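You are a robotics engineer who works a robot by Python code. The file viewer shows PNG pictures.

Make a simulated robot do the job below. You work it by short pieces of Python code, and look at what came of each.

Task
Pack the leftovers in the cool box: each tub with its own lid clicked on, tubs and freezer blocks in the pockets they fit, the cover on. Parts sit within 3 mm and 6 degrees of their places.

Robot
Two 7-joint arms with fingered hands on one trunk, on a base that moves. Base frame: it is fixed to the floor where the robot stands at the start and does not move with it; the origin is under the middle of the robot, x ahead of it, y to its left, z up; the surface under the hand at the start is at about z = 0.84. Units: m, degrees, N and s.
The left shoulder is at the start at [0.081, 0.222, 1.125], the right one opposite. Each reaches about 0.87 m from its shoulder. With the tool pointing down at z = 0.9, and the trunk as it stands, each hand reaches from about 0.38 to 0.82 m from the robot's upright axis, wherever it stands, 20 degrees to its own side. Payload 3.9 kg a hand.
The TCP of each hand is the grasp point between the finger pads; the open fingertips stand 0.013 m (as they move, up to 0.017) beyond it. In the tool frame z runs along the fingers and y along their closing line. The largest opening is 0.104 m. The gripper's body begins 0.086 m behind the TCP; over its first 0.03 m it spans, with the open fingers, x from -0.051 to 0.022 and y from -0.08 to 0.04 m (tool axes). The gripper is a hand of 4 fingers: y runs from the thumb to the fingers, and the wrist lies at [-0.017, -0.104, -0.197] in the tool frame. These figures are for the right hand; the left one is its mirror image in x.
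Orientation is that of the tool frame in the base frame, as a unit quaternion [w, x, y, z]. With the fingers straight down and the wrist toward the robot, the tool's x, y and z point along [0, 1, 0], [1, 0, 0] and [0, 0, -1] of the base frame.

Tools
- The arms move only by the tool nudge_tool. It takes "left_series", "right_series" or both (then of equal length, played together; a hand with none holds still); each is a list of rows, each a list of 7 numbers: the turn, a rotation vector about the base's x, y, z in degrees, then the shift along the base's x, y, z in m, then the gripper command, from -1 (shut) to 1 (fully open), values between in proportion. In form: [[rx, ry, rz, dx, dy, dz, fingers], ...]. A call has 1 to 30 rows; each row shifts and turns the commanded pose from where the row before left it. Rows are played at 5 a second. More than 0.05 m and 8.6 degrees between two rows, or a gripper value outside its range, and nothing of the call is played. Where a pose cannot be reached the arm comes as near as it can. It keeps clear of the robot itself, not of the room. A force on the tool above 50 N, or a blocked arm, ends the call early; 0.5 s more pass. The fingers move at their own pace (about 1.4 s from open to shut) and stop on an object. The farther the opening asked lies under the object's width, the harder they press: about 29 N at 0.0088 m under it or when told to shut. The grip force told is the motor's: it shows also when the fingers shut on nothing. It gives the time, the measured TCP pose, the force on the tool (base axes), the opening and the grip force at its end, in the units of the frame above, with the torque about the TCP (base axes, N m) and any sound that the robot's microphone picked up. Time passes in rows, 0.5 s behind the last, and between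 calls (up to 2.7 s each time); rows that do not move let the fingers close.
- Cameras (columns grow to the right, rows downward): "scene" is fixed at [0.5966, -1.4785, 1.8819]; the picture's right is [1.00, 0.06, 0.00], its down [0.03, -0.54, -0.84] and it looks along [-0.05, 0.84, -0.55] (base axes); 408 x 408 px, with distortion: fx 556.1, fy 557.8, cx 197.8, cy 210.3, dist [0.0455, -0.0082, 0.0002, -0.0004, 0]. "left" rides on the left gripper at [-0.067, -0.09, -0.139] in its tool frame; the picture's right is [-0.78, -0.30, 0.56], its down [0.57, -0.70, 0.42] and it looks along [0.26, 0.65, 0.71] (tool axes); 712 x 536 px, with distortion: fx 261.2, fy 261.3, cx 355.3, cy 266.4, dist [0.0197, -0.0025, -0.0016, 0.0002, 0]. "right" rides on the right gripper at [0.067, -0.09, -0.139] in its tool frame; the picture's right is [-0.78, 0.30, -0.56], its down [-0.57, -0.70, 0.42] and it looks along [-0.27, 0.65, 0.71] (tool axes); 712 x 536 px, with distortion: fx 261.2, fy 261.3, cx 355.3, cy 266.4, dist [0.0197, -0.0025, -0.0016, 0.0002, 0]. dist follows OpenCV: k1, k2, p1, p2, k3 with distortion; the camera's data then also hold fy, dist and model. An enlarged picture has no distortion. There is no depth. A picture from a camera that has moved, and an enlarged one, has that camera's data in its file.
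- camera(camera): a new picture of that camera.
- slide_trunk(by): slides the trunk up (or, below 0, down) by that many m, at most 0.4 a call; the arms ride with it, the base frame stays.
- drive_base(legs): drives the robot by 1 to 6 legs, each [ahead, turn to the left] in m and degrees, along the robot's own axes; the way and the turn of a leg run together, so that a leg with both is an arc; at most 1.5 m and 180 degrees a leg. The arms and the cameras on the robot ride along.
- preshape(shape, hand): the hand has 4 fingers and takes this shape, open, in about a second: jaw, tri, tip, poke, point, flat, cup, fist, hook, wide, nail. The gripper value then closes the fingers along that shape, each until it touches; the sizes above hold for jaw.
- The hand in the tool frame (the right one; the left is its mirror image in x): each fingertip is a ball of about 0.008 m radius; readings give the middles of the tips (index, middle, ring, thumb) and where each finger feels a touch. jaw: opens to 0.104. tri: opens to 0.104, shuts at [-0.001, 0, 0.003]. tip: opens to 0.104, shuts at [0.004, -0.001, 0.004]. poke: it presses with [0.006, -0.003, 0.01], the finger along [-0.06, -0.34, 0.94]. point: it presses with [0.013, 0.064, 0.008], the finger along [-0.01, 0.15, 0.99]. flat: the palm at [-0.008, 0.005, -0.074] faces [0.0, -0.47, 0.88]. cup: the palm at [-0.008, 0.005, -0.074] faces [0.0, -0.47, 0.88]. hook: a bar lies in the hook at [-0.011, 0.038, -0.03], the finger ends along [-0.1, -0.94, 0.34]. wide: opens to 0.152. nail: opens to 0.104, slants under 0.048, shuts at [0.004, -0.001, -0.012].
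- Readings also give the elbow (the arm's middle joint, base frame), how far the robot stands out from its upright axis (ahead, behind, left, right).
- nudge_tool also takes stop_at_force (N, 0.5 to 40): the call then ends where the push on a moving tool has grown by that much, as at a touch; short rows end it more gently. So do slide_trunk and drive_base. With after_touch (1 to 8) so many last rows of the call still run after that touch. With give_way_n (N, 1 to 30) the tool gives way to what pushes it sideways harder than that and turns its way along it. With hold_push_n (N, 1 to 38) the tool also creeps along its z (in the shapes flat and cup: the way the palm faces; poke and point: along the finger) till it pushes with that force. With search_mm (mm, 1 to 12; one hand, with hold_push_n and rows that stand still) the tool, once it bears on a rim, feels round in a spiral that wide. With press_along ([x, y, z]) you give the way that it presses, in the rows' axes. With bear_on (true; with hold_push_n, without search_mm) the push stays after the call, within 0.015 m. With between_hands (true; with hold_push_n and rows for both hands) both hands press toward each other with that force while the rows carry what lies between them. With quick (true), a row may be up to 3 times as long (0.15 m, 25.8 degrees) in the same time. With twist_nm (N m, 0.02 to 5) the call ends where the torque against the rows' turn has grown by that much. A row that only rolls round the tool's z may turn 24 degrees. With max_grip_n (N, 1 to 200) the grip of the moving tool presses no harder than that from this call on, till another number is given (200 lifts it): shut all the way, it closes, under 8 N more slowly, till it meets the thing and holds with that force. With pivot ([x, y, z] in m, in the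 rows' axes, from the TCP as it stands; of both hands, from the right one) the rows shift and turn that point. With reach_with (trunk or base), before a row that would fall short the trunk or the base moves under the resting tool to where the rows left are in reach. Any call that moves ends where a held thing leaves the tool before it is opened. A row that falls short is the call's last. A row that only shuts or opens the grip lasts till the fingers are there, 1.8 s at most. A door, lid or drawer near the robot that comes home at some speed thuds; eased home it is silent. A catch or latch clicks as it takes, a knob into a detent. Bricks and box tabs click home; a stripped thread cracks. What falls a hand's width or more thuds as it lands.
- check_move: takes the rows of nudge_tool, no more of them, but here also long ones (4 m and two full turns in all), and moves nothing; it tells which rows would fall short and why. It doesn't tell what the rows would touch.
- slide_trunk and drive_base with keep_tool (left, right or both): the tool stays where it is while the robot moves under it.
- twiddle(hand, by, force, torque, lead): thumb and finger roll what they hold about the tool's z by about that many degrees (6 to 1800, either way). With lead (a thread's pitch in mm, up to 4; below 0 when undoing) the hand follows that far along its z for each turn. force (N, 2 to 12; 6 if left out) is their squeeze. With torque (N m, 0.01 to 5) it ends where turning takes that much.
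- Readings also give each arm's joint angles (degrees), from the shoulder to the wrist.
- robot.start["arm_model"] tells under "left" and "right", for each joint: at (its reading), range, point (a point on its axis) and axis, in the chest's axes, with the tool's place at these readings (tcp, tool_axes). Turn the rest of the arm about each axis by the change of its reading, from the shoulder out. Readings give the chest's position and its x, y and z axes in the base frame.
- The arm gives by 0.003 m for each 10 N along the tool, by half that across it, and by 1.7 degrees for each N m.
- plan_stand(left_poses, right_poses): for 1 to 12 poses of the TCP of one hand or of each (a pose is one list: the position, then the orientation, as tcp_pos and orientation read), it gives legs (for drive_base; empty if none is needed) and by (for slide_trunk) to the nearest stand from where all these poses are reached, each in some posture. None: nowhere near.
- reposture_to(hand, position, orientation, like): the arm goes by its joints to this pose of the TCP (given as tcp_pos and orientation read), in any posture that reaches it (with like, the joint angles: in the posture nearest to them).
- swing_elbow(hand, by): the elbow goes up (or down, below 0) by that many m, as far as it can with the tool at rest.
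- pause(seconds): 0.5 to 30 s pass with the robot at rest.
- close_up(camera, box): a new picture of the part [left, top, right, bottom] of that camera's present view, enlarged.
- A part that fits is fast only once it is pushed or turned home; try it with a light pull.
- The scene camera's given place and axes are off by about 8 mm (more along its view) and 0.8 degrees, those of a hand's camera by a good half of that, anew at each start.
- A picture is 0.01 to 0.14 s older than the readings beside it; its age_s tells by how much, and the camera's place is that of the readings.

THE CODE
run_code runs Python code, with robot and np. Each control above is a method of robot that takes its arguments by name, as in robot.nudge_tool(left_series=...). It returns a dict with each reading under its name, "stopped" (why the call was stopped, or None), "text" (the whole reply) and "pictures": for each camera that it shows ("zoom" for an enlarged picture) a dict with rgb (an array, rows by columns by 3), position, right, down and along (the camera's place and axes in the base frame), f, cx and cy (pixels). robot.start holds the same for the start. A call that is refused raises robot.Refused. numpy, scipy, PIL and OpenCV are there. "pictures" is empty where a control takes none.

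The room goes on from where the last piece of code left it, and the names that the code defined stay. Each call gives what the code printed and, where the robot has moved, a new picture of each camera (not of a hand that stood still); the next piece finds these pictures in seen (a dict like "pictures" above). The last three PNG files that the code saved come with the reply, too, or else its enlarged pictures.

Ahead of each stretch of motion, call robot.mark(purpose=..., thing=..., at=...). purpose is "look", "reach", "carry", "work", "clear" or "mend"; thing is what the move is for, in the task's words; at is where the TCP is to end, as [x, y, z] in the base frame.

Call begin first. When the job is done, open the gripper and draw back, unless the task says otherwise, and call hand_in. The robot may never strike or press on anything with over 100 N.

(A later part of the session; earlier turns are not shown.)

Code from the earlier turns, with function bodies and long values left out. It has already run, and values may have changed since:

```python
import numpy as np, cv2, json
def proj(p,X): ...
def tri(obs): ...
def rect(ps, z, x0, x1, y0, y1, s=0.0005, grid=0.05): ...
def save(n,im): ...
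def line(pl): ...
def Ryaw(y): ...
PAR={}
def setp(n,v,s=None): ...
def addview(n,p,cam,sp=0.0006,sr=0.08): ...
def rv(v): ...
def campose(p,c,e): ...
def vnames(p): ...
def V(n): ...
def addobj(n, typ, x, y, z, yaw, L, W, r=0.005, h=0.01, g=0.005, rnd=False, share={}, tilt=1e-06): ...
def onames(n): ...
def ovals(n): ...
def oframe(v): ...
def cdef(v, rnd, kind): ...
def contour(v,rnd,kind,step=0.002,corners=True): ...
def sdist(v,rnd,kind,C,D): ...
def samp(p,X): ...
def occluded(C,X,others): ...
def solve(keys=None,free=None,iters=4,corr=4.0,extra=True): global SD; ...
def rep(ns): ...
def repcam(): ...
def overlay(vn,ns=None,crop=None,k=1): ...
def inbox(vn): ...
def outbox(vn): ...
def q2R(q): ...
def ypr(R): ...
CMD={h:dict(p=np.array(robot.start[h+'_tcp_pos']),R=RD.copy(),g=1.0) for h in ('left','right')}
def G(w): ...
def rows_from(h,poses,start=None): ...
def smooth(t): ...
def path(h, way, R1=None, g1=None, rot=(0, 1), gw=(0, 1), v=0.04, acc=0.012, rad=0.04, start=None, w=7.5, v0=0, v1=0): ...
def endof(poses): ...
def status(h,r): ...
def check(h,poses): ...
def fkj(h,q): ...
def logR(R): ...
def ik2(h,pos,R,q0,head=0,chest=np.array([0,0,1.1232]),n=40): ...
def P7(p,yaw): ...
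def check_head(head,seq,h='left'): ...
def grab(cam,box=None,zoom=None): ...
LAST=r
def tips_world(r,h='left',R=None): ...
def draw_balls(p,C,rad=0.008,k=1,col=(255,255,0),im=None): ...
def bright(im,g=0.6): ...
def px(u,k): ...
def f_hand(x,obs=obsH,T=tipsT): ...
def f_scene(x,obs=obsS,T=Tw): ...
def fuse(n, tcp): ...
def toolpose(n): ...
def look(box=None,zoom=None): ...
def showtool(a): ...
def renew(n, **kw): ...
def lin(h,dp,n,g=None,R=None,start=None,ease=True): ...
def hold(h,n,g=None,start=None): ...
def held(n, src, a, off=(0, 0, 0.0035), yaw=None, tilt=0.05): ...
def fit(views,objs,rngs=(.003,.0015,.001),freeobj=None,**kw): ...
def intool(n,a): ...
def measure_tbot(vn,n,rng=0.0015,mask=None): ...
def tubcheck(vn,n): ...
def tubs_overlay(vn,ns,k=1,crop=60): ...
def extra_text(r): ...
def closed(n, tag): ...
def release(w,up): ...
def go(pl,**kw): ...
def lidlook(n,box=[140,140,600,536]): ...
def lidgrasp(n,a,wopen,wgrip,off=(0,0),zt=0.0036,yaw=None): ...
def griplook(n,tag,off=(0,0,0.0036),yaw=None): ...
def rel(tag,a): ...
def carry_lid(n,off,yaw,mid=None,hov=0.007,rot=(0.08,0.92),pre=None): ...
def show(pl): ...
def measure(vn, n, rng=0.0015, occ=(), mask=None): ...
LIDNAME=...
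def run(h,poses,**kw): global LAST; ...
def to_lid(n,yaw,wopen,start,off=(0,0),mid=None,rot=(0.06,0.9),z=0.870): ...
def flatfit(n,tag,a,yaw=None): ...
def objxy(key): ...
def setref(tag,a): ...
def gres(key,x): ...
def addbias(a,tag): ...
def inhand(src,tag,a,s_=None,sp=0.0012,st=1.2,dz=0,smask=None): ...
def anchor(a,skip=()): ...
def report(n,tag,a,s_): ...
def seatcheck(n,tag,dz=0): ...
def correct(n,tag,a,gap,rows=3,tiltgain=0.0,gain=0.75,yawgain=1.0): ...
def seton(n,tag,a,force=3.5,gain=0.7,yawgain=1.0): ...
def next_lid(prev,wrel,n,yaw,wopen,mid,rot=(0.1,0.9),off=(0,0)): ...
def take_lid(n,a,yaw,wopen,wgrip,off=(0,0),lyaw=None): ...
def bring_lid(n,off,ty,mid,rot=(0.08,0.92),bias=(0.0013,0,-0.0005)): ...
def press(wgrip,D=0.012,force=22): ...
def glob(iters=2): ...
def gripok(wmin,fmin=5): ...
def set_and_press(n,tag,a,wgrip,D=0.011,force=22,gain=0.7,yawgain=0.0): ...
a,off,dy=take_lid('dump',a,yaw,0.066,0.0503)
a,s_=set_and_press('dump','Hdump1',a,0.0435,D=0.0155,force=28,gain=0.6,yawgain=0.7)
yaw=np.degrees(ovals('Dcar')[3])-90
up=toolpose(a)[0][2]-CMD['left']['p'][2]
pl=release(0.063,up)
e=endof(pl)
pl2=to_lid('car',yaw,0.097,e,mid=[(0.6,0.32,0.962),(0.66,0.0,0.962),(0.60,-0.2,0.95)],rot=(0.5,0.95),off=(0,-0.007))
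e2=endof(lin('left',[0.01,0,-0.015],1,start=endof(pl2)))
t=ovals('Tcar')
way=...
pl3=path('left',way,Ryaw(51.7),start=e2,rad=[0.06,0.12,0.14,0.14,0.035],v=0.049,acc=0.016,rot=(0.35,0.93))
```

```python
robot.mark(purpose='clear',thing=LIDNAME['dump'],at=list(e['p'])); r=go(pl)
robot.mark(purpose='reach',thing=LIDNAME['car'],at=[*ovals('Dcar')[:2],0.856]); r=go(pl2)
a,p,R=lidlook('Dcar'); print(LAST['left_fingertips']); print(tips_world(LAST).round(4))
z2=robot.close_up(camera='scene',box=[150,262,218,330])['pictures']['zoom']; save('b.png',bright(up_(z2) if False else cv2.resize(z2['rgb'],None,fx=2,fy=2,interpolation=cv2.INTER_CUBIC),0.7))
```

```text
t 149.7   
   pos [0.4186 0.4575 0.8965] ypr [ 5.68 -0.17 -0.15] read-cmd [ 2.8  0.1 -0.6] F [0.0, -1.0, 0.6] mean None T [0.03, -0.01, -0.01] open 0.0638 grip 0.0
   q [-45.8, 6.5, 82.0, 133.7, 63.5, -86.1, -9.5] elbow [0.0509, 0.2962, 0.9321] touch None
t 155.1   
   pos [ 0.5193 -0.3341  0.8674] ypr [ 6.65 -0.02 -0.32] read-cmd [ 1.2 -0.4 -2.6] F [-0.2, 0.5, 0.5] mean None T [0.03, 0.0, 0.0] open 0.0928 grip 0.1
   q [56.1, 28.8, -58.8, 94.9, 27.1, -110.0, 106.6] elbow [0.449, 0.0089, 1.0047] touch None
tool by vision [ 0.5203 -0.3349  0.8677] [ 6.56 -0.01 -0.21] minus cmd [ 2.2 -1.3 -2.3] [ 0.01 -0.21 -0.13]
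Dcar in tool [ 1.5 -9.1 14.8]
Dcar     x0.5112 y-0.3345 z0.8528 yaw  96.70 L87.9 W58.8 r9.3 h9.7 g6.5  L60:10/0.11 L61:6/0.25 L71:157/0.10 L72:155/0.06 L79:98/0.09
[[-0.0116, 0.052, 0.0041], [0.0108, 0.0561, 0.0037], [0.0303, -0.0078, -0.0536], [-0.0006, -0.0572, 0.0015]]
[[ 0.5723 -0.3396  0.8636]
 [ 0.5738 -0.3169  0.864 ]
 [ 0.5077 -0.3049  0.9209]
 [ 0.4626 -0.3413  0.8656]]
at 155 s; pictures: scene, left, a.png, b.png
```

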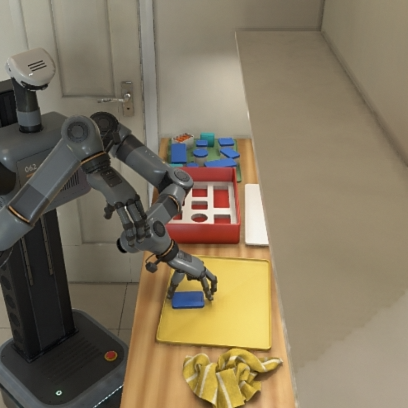

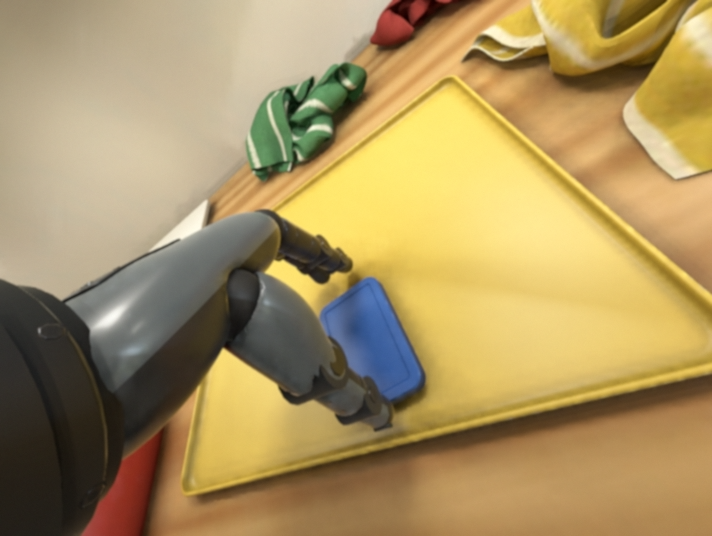

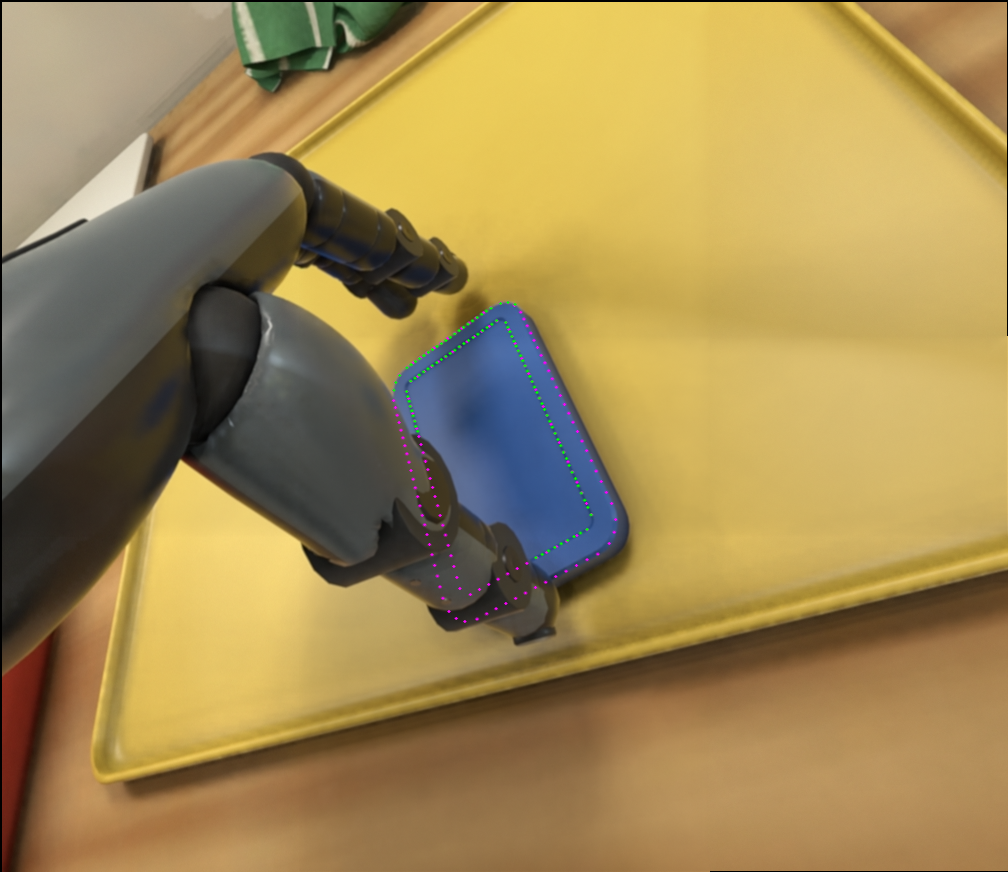

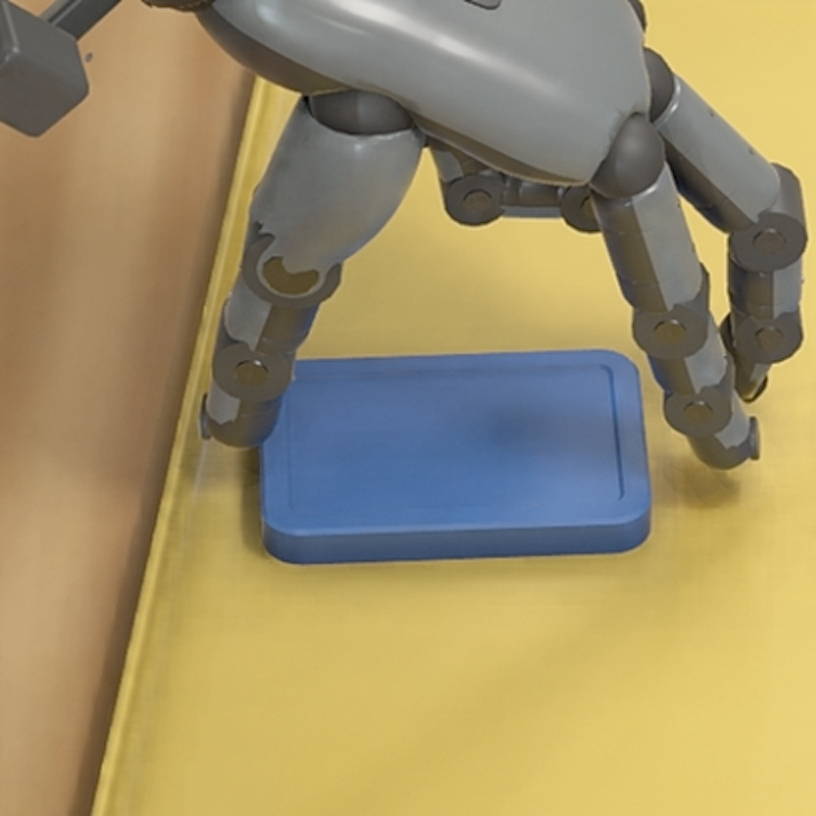

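```python
ty_=CMD['left']['R'][:,1].copy(); tx_=CMD['left']['R'][:,0].copy(); TILT=rv(-np.radians(0.9)*np.array([0,1,0]))
TILTR=Ryaw(yaw).T@rv(-np.radians(0.9)*tx_)@Ryaw(yaw)   # the tilt in tool axes
Rt=Ryaw(yaw)@TILTR; print('thumb drop mm',((Rt-Ryaw(yaw))@[0,-0.057,0]*1000).round(2))
robot.mark(purpose='work',thing=LIDNAME['car'],at=list(p+ty_*0.006+[0,0,-0.008]))
pl=lin('left',-ty_*0.002+tx_*0.001+[0,0,-0.003],1,R=Rt); pl+=lin('left',[0,0,-0.0035],1,start=endof(pl)); pl+=lin('left',ty_*0.003+[0,0,-0.0015],1,start=endof(pl)); pl+=lin('left',ty_*0.005,2,start=endof(pl),ease=False)
r=run('left',pl,stop_at_force=4)
DN_=[]; a=look([140,140,600,536]); p,R=toolpose(a)
s_=grab('scene',[150,262,218,330],6)
v=ovals('Dcar'); renew('Dcar',x=v[0]+ty_[0]*0.007,y=v[1]+ty_[1]*0.007); fit([s_],['Dcar'],rngs=(.004,.003,.002,.001)); rep(['Dcar']); fit([a,s_],['Dcar'],rngs=(.003,.002,.001)); rep(['Dcar']); p,R=showtool(a); intool('Dcar',a)
save('a.png',tubs_overlay(a,['Dcar'],2,150)); save('b.png',tubs_overlay(s_,['Dcar'],3,200)); print(LAST['left_fingertips'])
```

```text
thumb drop mm [ 0.01  0.   -0.9 ]
t 156.6   
   pos [ 0.5264 -0.332   0.8602] ypr [ 6.65 -0.07 -1.13] read-cmd [ 2.4 -0.  -1.8] F [0.0, 0.2, -1.0] mean None T [0.02, 0.01, 0.01] open 0.0928 grip 0.1
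   q [55.4, 29.4, -59.5, 94.5, 25.8, -108.8, 106.6] elbow [0.4456, 0.0165, 0.9993] touch None
Dcar     x0.5217 y-0.3330 z0.8528 yaw  96.02 L87.9 W58.8 r9.3 h9.7 g6.5  S81:156/0.10
Dcar     x0.5217 y-0.3330 z0.8528 yaw  96.19 L87.9 W58.8 r9.3 h9.7 g6.5  S81:155/0.09 L80:99/0.09
tool by vision [ 0.5268 -0.3321  0.86  ] [ 6.67 -0.09 -1.2 ] minus cmd [ 2.9 -0.1 -2. ] [-0.06 -0.31 -0.02]
Dcar in tool [-0.33 -5.4   7.08] rot vs tool (base axes) [-0.98  0.91 89.51] sd [0.11, 0.11, 0.0, 0.16, 0.0, 0.0]
[[-0.0116, 0.052, 0.0041], [0.0108, 0.0561, 0.0037], [0.0303, -0.0078, -0.0536], [-0.0005, -0.058, 0.0023]]
at 157 s; pictures: scene, left, a.png, b.png
```

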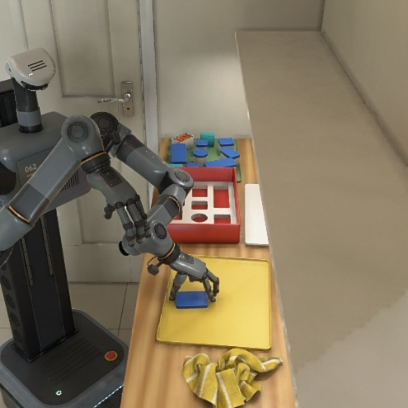

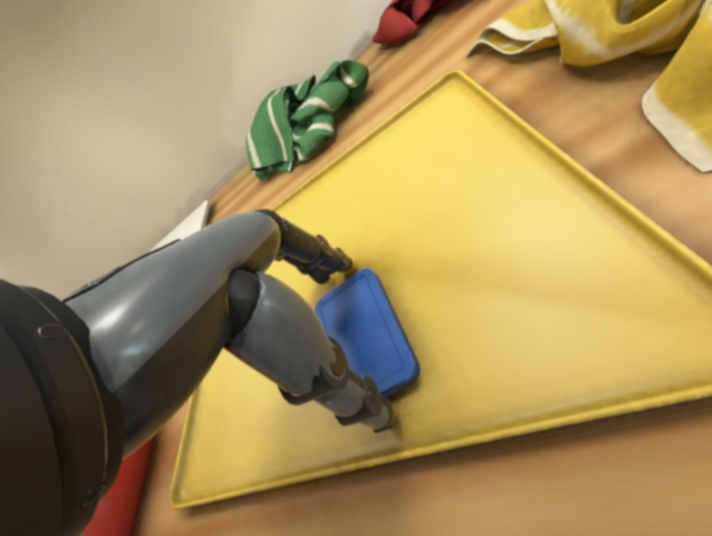

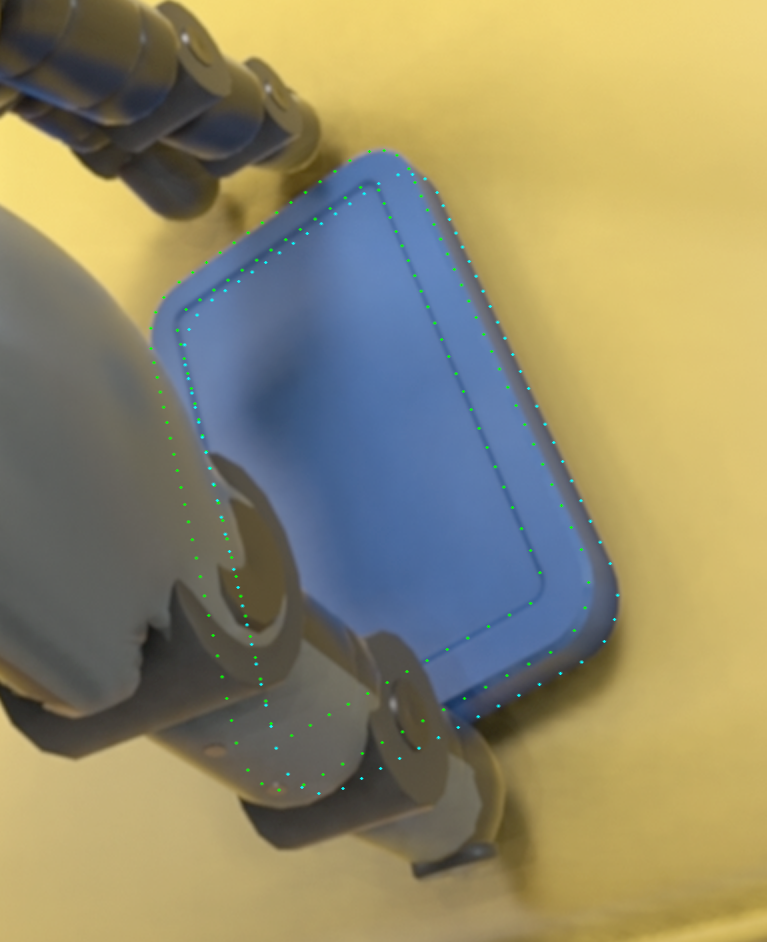

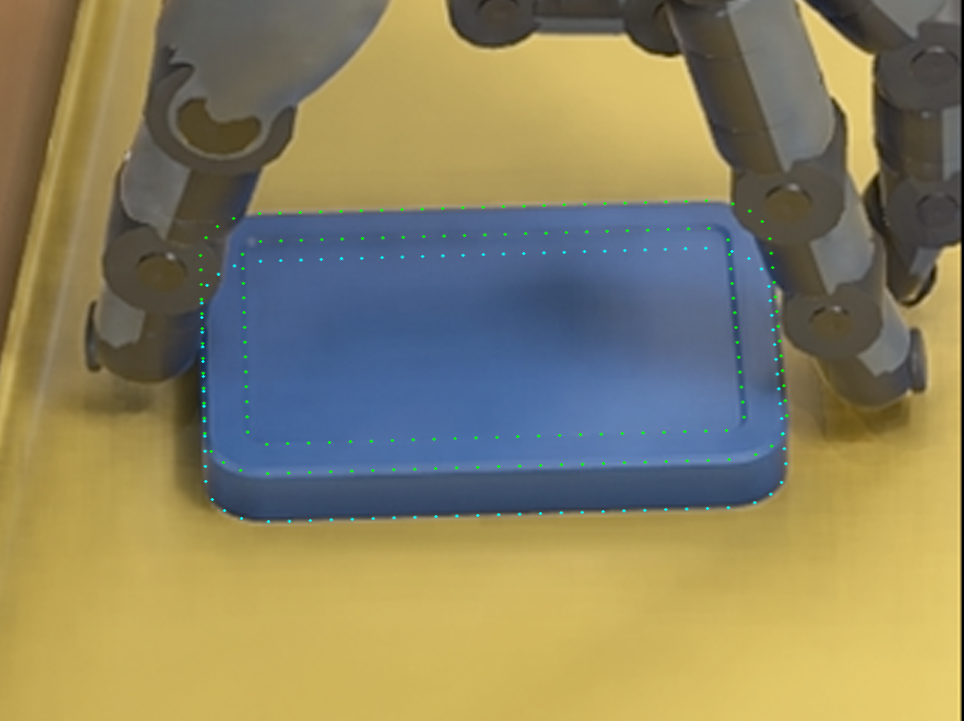

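```python
robot.mark(purpose='reach',thing=LIDNAME['car'],at=[*ovals('Dcar')[:2],0.856])
v=ovals('Dcar'); want=v[:3]-R@np.array([0,-0.002,0.0032]); d=want-p; print(d)
pl=lin('left',[d[0],d[1],d[2]*0.3],1); pl+=lin('left',[0,0,d[2]*0.7],2,start=endof(pl)); pl+=hold('left',1,start=endof(pl)); pl+=hold('left',3,G(0.0795),start=endof(pl))
r=go(pl); print(LAST['left_fingertips'])
a=look([140,140,600,536]); s_=grab('scene',[150,262,218,330],6)
tag='Hcar0f'; held(tag,'Dcar',a,off=(0,-0.002,0.0032),yaw=96.2,tilt=1e-6); setp(f'{tag}.z',PAR['lid.z'],1e-6); fit([s_],[tag]); rep([tag]); fit([a,s_],[tag]); rep([tag]); showtool(a); intool(tag,a)
setref(tag,a); save('a.png',tubs_overlay(a,[tag],2,150)); save('b.png',tubs_overlay(s_,[tag],3,200))
```

```text
[-0.00325353 -0.0007174  -0.00394538]
t 158.7   
   pos [ 0.5223 -0.3335  0.8587] ypr [ 6.65 -0.08 -1.46] read-cmd [ 1.6 -0.8  0.6] F [0.3, -0.3, 1.7] mean [0.02, 0.0, 1.39] T [0.0, -0.12, -0.03] open 0.0861 grip 23.1
   q [55.3, 29.0, -59.9, 94.7, 25.3, -109.0, 107.0] elbow [0.4466, 0.0178, 0.9947] touch [[-0.0113, 0.0437, 0.0057], [0.0115, 0.0448, 0.0048], None, [0.0009, -0.0436, 0.0017]]
[[-0.0106, 0.0493, 0.0066], [0.0111, 0.049, 0.0044], [0.0298, -0.0066, -0.0598], [0.0008, -0.0497, 0.0036]]
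Hcar0f   x0.5229 y-0.3315 z0.8528 yaw  94.24 L87.9 W58.8 r9.3 h9.7 g6.5  S83:124/0.23
Hcar0f   x0.5229 y-0.3315 z0.8528 yaw  94.80 L87.9 W58.8 r9.3 h9.7 g6.5  S83:120/0.25 L82:143/0.12
tool by vision [ 0.5226 -0.3324  0.8583] [ 6.56 -0.05 -1.47] minus cmd [1.9 0.3 0.2] [ 0.02 -0.57 -0.14]
Hcar0f in tool [0.84 0.24 5.5 ] rot vs tool (base axes) [-1.22  1.07 88.24] sd [0.15, 0.12, 0.0, 0.15, 0.0, 0.0]
at 159 s; pictures: scene, left, a.png, b.png
```

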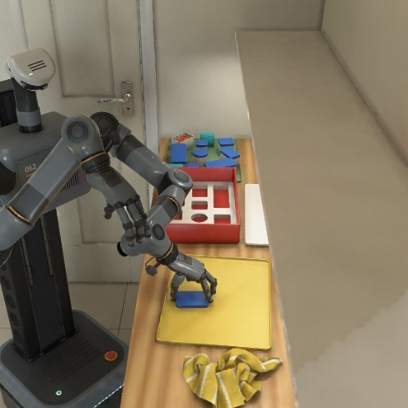

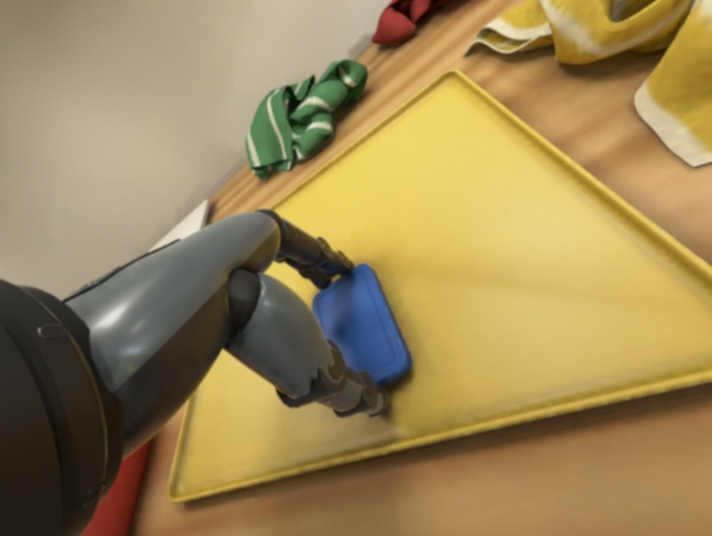

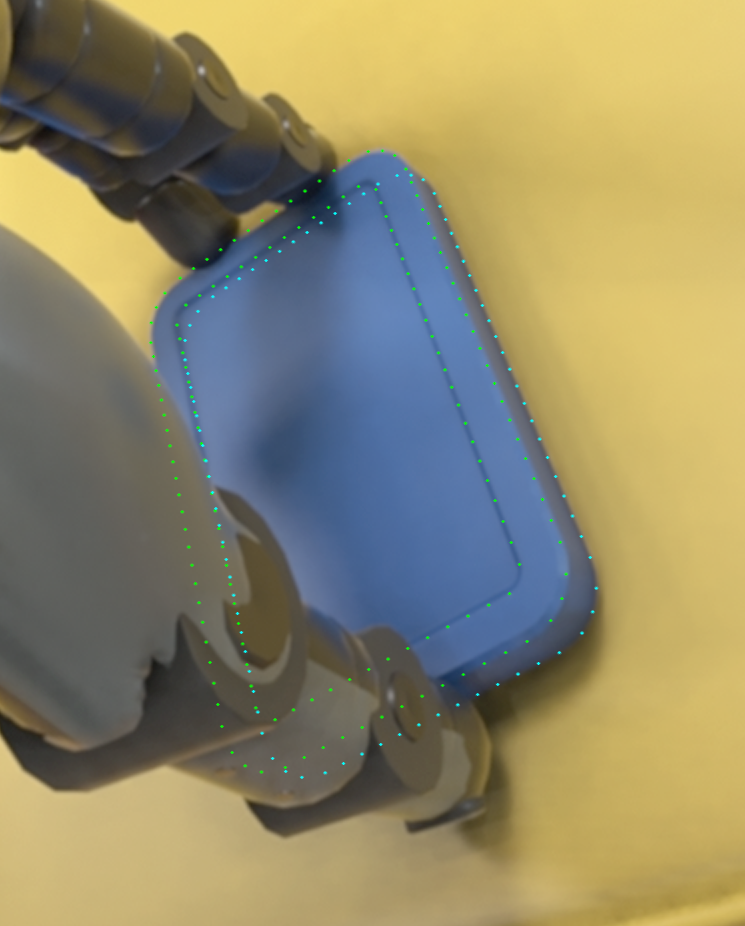

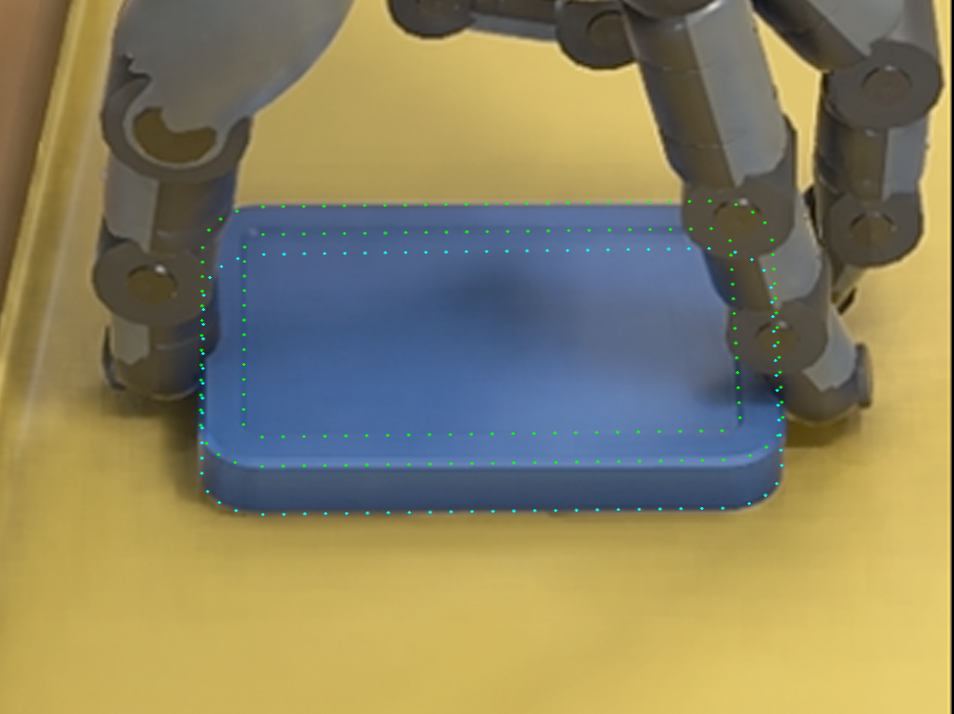

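```python
robot.mark(purpose='carry',thing=LIDNAME['car'],at=[*ovals('Tcar')[:2],0.899])
c=CMD['left']['p']; pl=path('left',[(c[0],c[1],0.88)],acc=0.005); pl+=hold('left',1,start=endof(pl))
r=go(pl); print(LAST['left_fingertips'])
a=look([140,140,600,536]); s_=grab('scene',[150,255,218,323],6)
inhand('Dcar','Hcar0',a,s_,st=3,sp=0.002); save('a.png',tubs_overlay(a,['Hcar0'],2,150)); save('b.png',tubs_overlay(s_,['Hcar0'],3,200))
```

```text
t 160.2   
   pos [ 0.5219 -0.3323  0.8783] ypr [ 6.49 -0.15 -1.21] read-cmd [ 1.2  0.4 -1.7] F [-0.4, 0.1, 0.2] mean None T [0.0, 0.02, 0.0] open 0.0856 grip 20.0
   q [57.4, 29.9, -58.9, 96.1, 27.8, -111.2, 106.8] elbow [0.4505, 0.0133, 1.0084] touch [[-0.0095, 0.0369, 0.0151], [0.0089, 0.0529, 0.0135], None, [0.0002, -0.0353, 0.0053]]
[[-0.01, 0.0385, 0.0079], [0.0108, 0.0517, 0.0042], [0.03, -0.0047, -0.0644], [0.0002, -0.0411, 0.0038]]
hand only: Hcar0 in tool [1.08 2.72 8.56] rot vs tool (base axes) [ 1.700e-01 -2.000e-02  8.788e+01] sd [0.66, 0.43, 1.12, 0.33, 1.25, 0.74]
Hcar0    x0.5230 y-0.3320 z0.8731 yaw  94.26 L87.9 W58.8 r9.3 h9.7 g6.5 tilt 0.2 2.8 L84:63/0.29 S85:33/0.35
Hcar0 in tool [-0.12  0.76  5.12] rot vs tool (base axes) [ 1.35  2.88 87.58] sd [0.37, 0.23, 0.49, 0.31, 0.69, 0.39]
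at 160 s; pictures: scene, left, a.png, b.png
```

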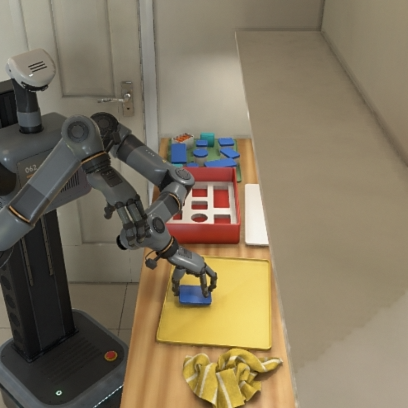

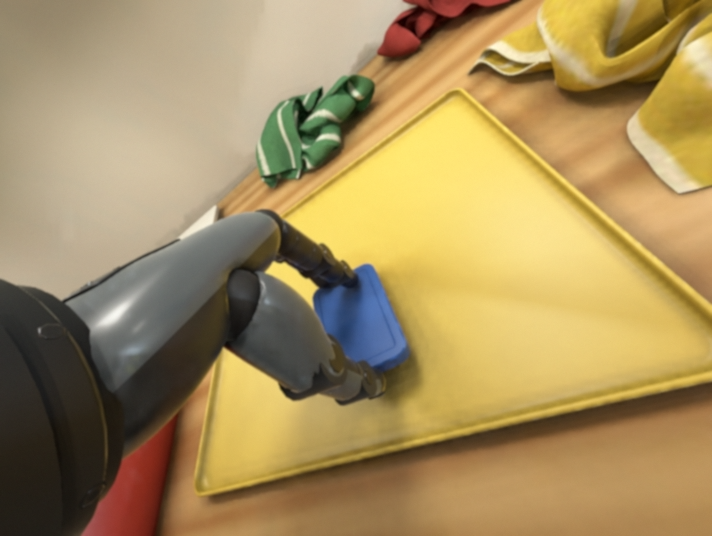

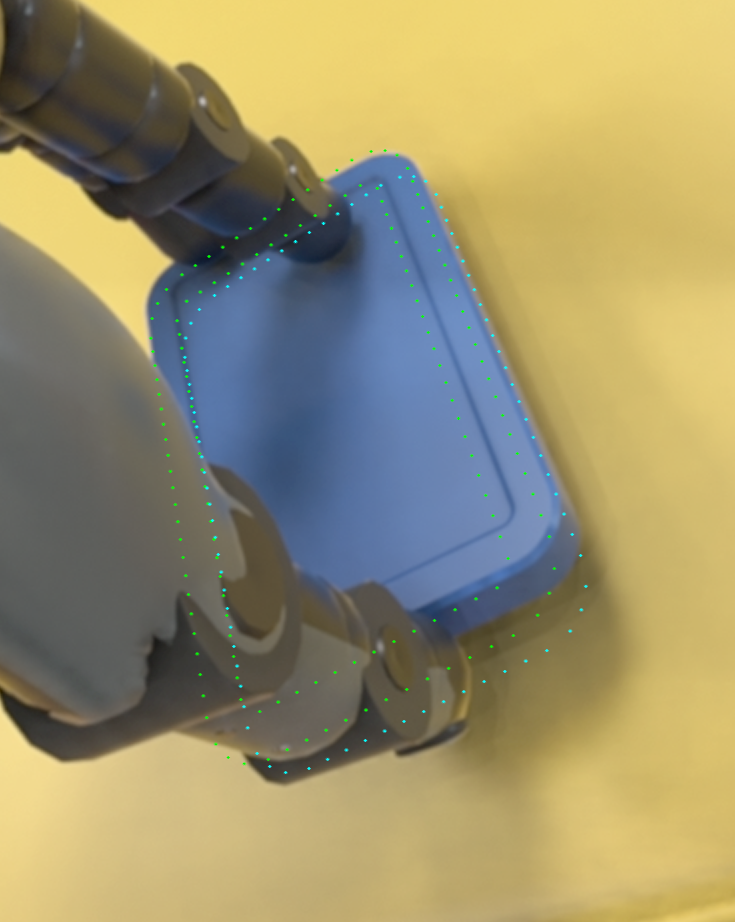

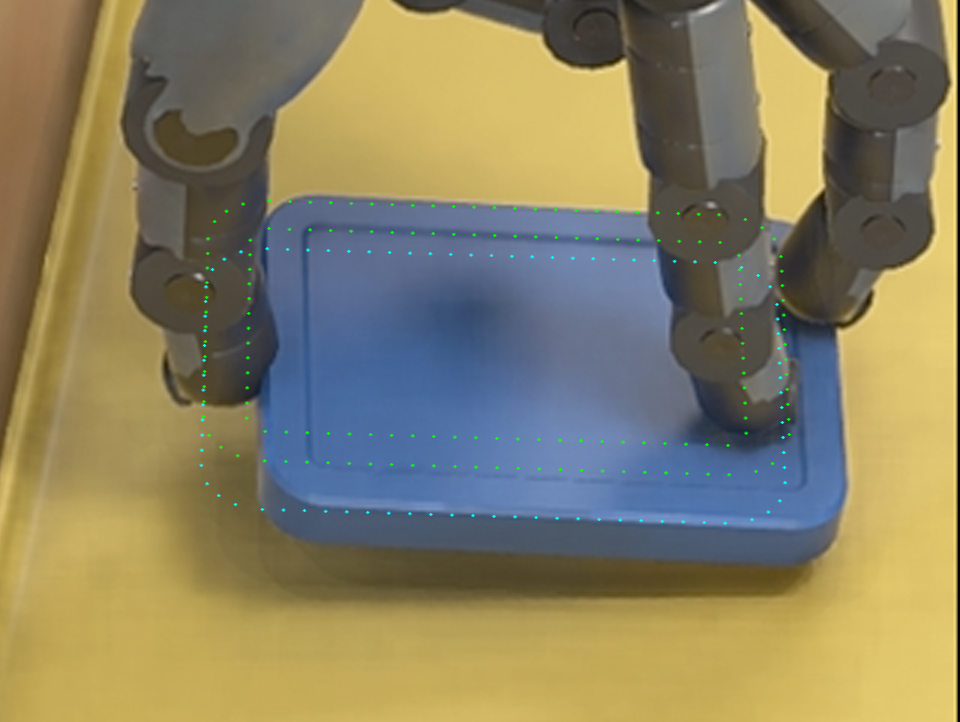

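```python
robot.mark(purpose='mend',thing=LIDNAME['car'],at=[0.522,-0.332,0.866])
pl=lin('left',[0,0,-0.014],7,ease=False); pl+=hold('left',1,start=endof(pl))
r=run('left',pl,stop_at_force=2.5)
z2=robot.close_up(camera='scene',box=[150,255,218,323])['pictures']['zoom']; save('b.png',bright(cv2.resize(z2['rgb'],None,fx=2.5,fy=2.5,interpolation=cv2.INTER_CUBIC),0.7))
```

```text
t 162.1 STOP: stopped in row 7 (left hand): the force on the tool changed by as much as was asked; the commanded pose now lies on the row's line, as far along as th 
   pos [ 0.5229 -0.332   0.8704] ypr [ 6.57 -0.17 -1.53] read-cmd [2.2 0.7 0. ] F [-0.5, -0.4, 1.1] mean None T [-0.03, -0.08, -0.02] open 0.0838 grip 19.0
   q [56.7, 29.7, -59.4, 95.7, 27.0, -110.2, 107.0] elbow [0.4467, 0.0177, 1.0062] touch [[-0.0084, 0.0374, 0.0138], [0.0123, 0.0527, 0.0129], None, [0.001, -0.0353, 0.0047]]
at 162 s; pictures: scene, left, b.png
```

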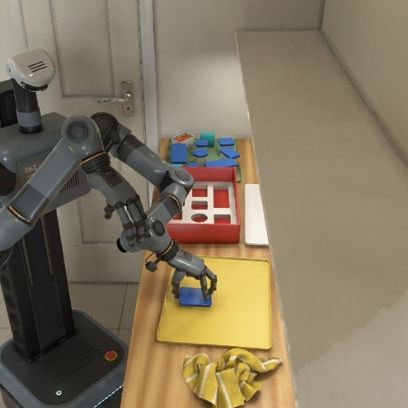

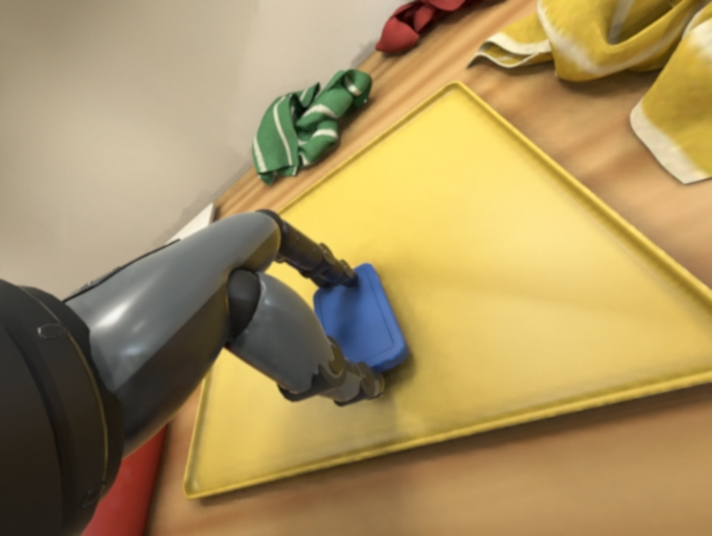

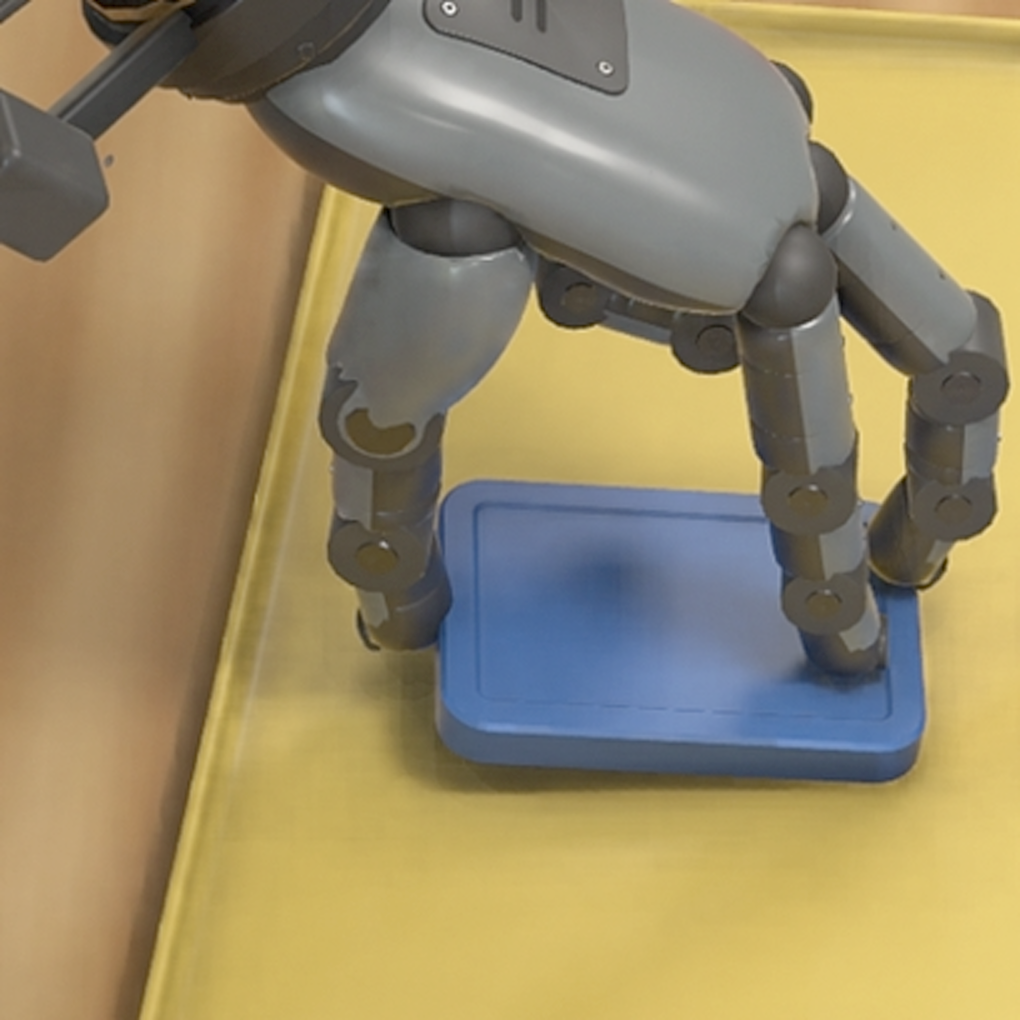

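```python
r=go(hold('left',3,G(0.098))); print(LAST['left_fingertips'])
a=look([140,140,600,536]); s_=grab('scene',[150,255,218,323],6)
v=ovals('Dcar'); renew('Dcar',x=v[0]+0.008,y=v[1],yaw=np.radians(95)); fit([s_],['Dcar'],rngs=(.006,.004,.003,.002,.001)); rep(['Dcar']); fit([a,s_],['Dcar'],rngs=(.003,.002,.001)); rep(['Dcar']); p,R=showtool(a); intool('Dcar',a)
save('a.png',tubs_overlay(a,['Dcar'],2,150)); save('b.png',tubs_overlay(s_,['Dcar'],3,200))
print(tri([(V('L12'),proj(V('L12'),[0.95,0.72,0.84]))]*1+[(V('L44'),proj(V('L44'),[0.95,0.72,0.84]))])[0])
save('c.png',np.hstack([rect(V(n),0.84,0.33,1.0,0.6,0.8,s=0.0008,grid=0.02) for n in ('L0','L12','L44','L52','L63','L73')]))
```

```text
t 163.8   
   pos [ 0.5223 -0.3328  0.8701] ypr [ 6.65 -0.15 -1.21] read-cmd [ 1.6 -0.1 -0.3] F [-0.3, -0.5, 0.4] mean [-0.06, 0.01, 0.27] T [0.01, 0.01, 0.06] open 0.0961 grip 0.1
   q [56.7, 29.7, -59.4, 95.6, 27.1, -110.2, 106.9] elbow [0.4519, 0.0142, 1.0042] touch None
[[-0.012, 0.0527, 0.0046], [0.0103, 0.056, 0.0046], [0.0296, -0.0064, -0.054], [0.0003, -0.0574, 0.0022]]
Dcar     x0.5324 y-0.3316 z0.8528 yaw  95.97 L87.9 W58.8 r9.3 h9.7 g6.5  S87:122/0.09
Dcar     x0.5323 y-0.3316 z0.8528 yaw  96.08 L87.9 W58.8 r9.3 h9.7 g6.5  S87:121/0.06 L86:105/0.09
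tool by vision [ 0.5227 -0.3334  0.8703] [ 6.57 -0.15 -1.12] minus cmd [ 2.  -0.7 -0.1] [-0.13 -0.24 -0.13]
Dcar in tool [ 0.73  9.41 17.67] rot vs tool (base axes) [-0.86  0.91 89.52] sd [0.14, 0.12, 0.0, 0.17, 0.0, 0.0]
[0.95 0.72 0.84]
at 164 s; pictures: scene, left, a.png, b.png, c.png
```

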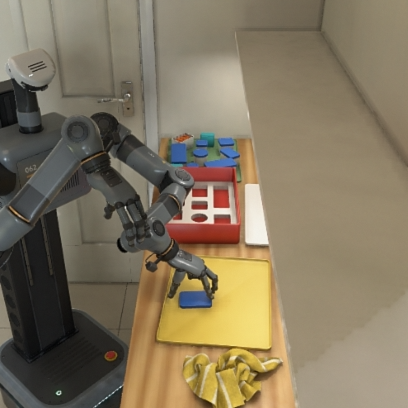

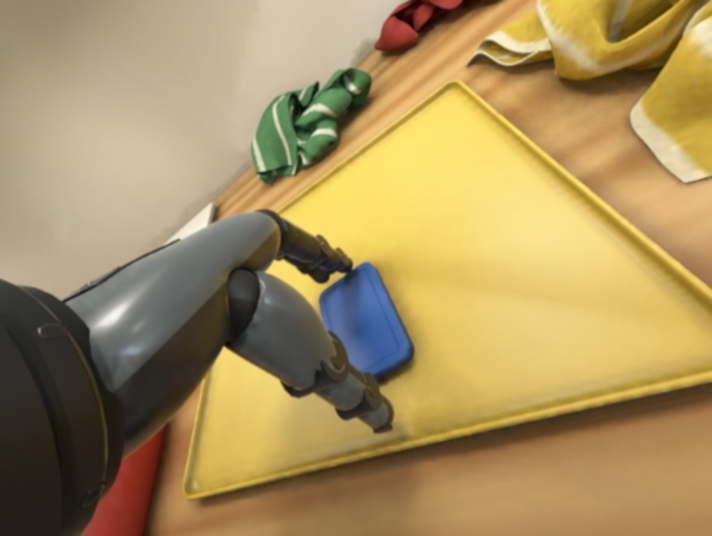

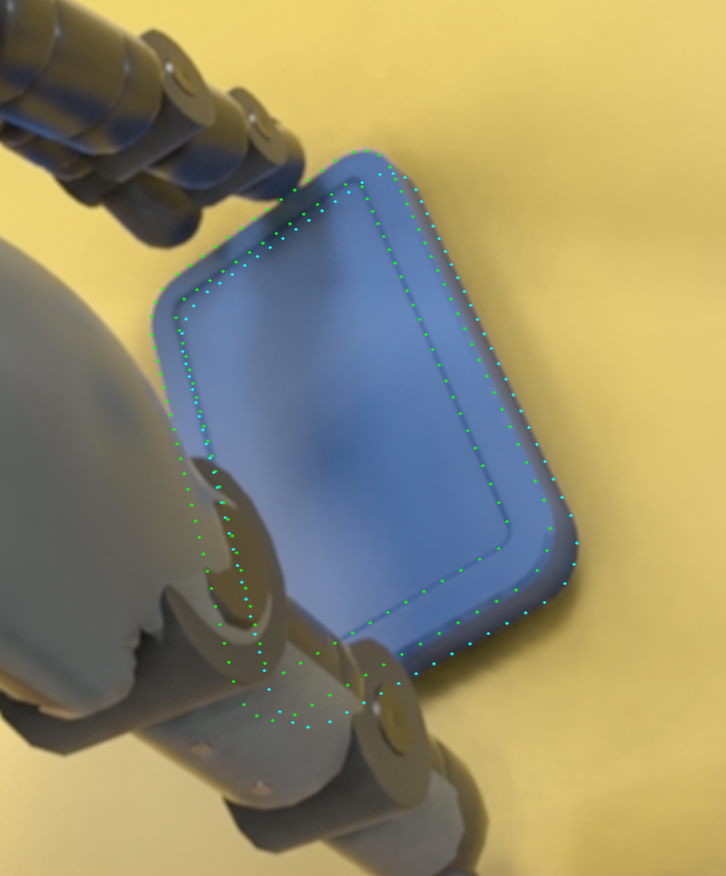

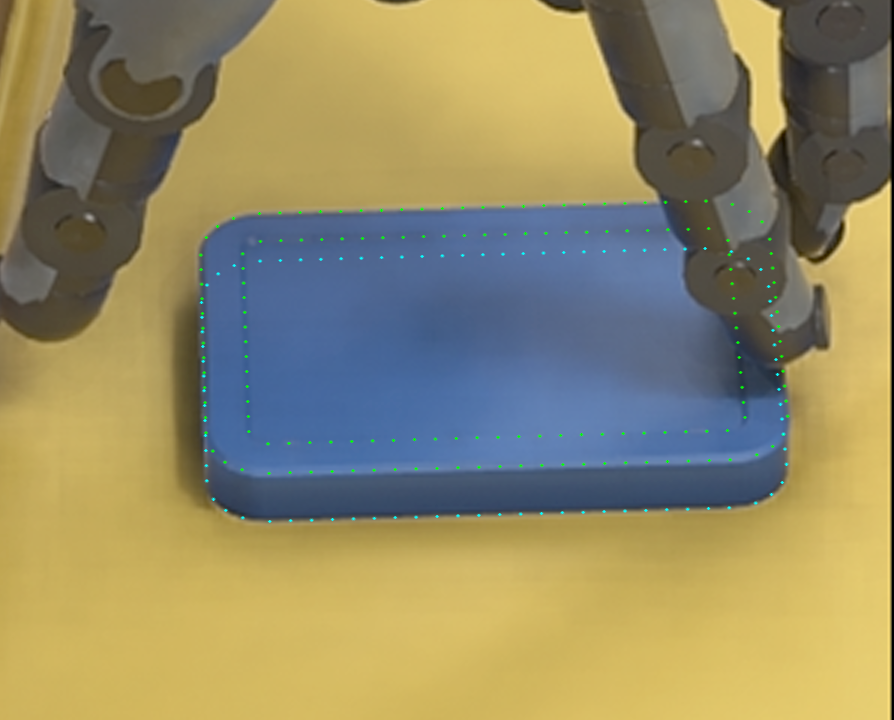

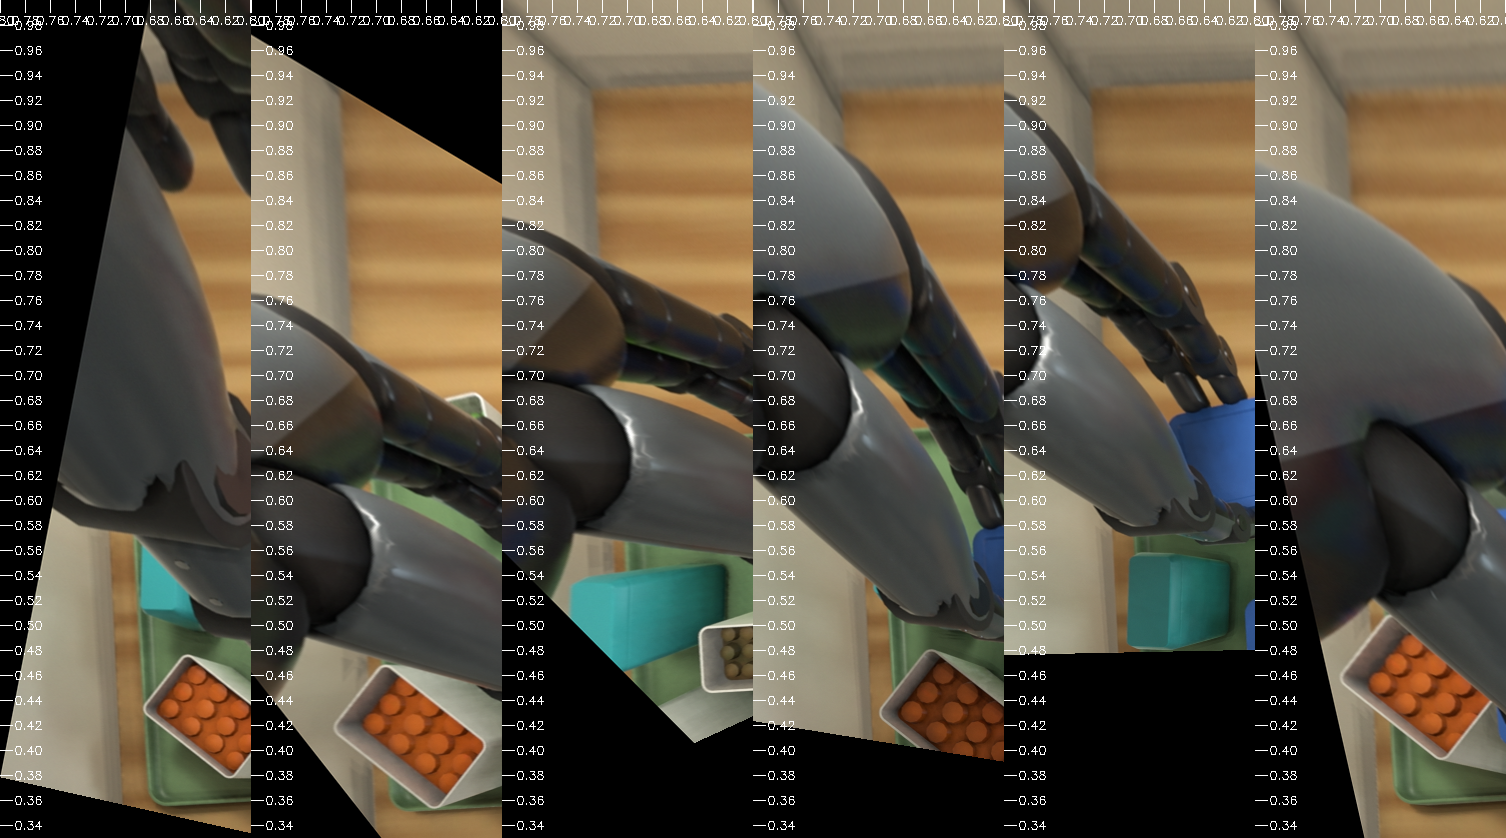

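```python
d=ovals('Dcar')[:2]; t=ovals('Tcar')[:2]
def chk(seq):
    poses=[(np.array(p,float),Ryaw(y),0.3) for p,y in seq]
    return robot.check_move(left_series=rows_from('left',poses))['text'].split('\nleft fingertips')[0]
pre=[((*d,0.875),-40),((*d,0.87),-84),((*d,0.856),-84),((*d,0.94),-84)]
A=pre+[((0.64,-0.1,0.96),-50),((0.65,0.15,0.96),-10),((0.6,0.38,0.96),35),((0.53,0.5,0.96),75),((0.46,0.56,0.96),110),((*t,0.95),141.7),((*t,0.895),141.7)]
print('plus ',chk(A))
B=pre+[((0.62,-0.1,0.96),-90),((0.6,0.15,0.96),-100),((0.55,0.35,0.96),-130),((0.48,0.48,0.96),-170),((*t,0.95),-218.3),((*t,0.895),-218.3)]
print('minus',chk(B))
print('pick at +96',chk([((*d,0.875),50),((*d,0.87),96),((*d,0.856),96)]))
q=np.array([-46,30,75,105,60,-80,0.])
for z in (0,0.05,0.1,0.15):
    q1=q.copy()
    for p_,y_ in A[6:]: q1,e_,Pt=ik2('left',p_,Ryaw(y_),q1,-39.74,np.array([0,0,1.124+z]))
    print(z,q1.round(0),round(e_,4),Pt[3].round(3))
```

```text
plus  every row is in reach
minus left hand would fall short: row 9, 10 (row 9: joint 6, 7 at its end (1 is at the shoulder); short by 0.127 m and 46.0 degrees; another posture of the arm reaches the last pose; with reach_with the robot looks for a place from which the rows are in reach)
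pick at +96 every row is in reach
0 [ -66.   51.   58.   98.   54. -115.  134.] 0.0 [0.155 0.421 1.085]
0.05 [ -63.   50.   51.   96.   52. -110.  136.] 0.0 [0.158 0.419 1.121]
0.1 [  -3.   29.   83.   79.  -32. -109.   87.] 0.0 [0.291 0.262 0.985]
0.15 [ -16.   27.   69.   78.  -12. -108.  102.] 0.0 [0.238 0.292 1.038]
at 164 s; pictures: scene
```

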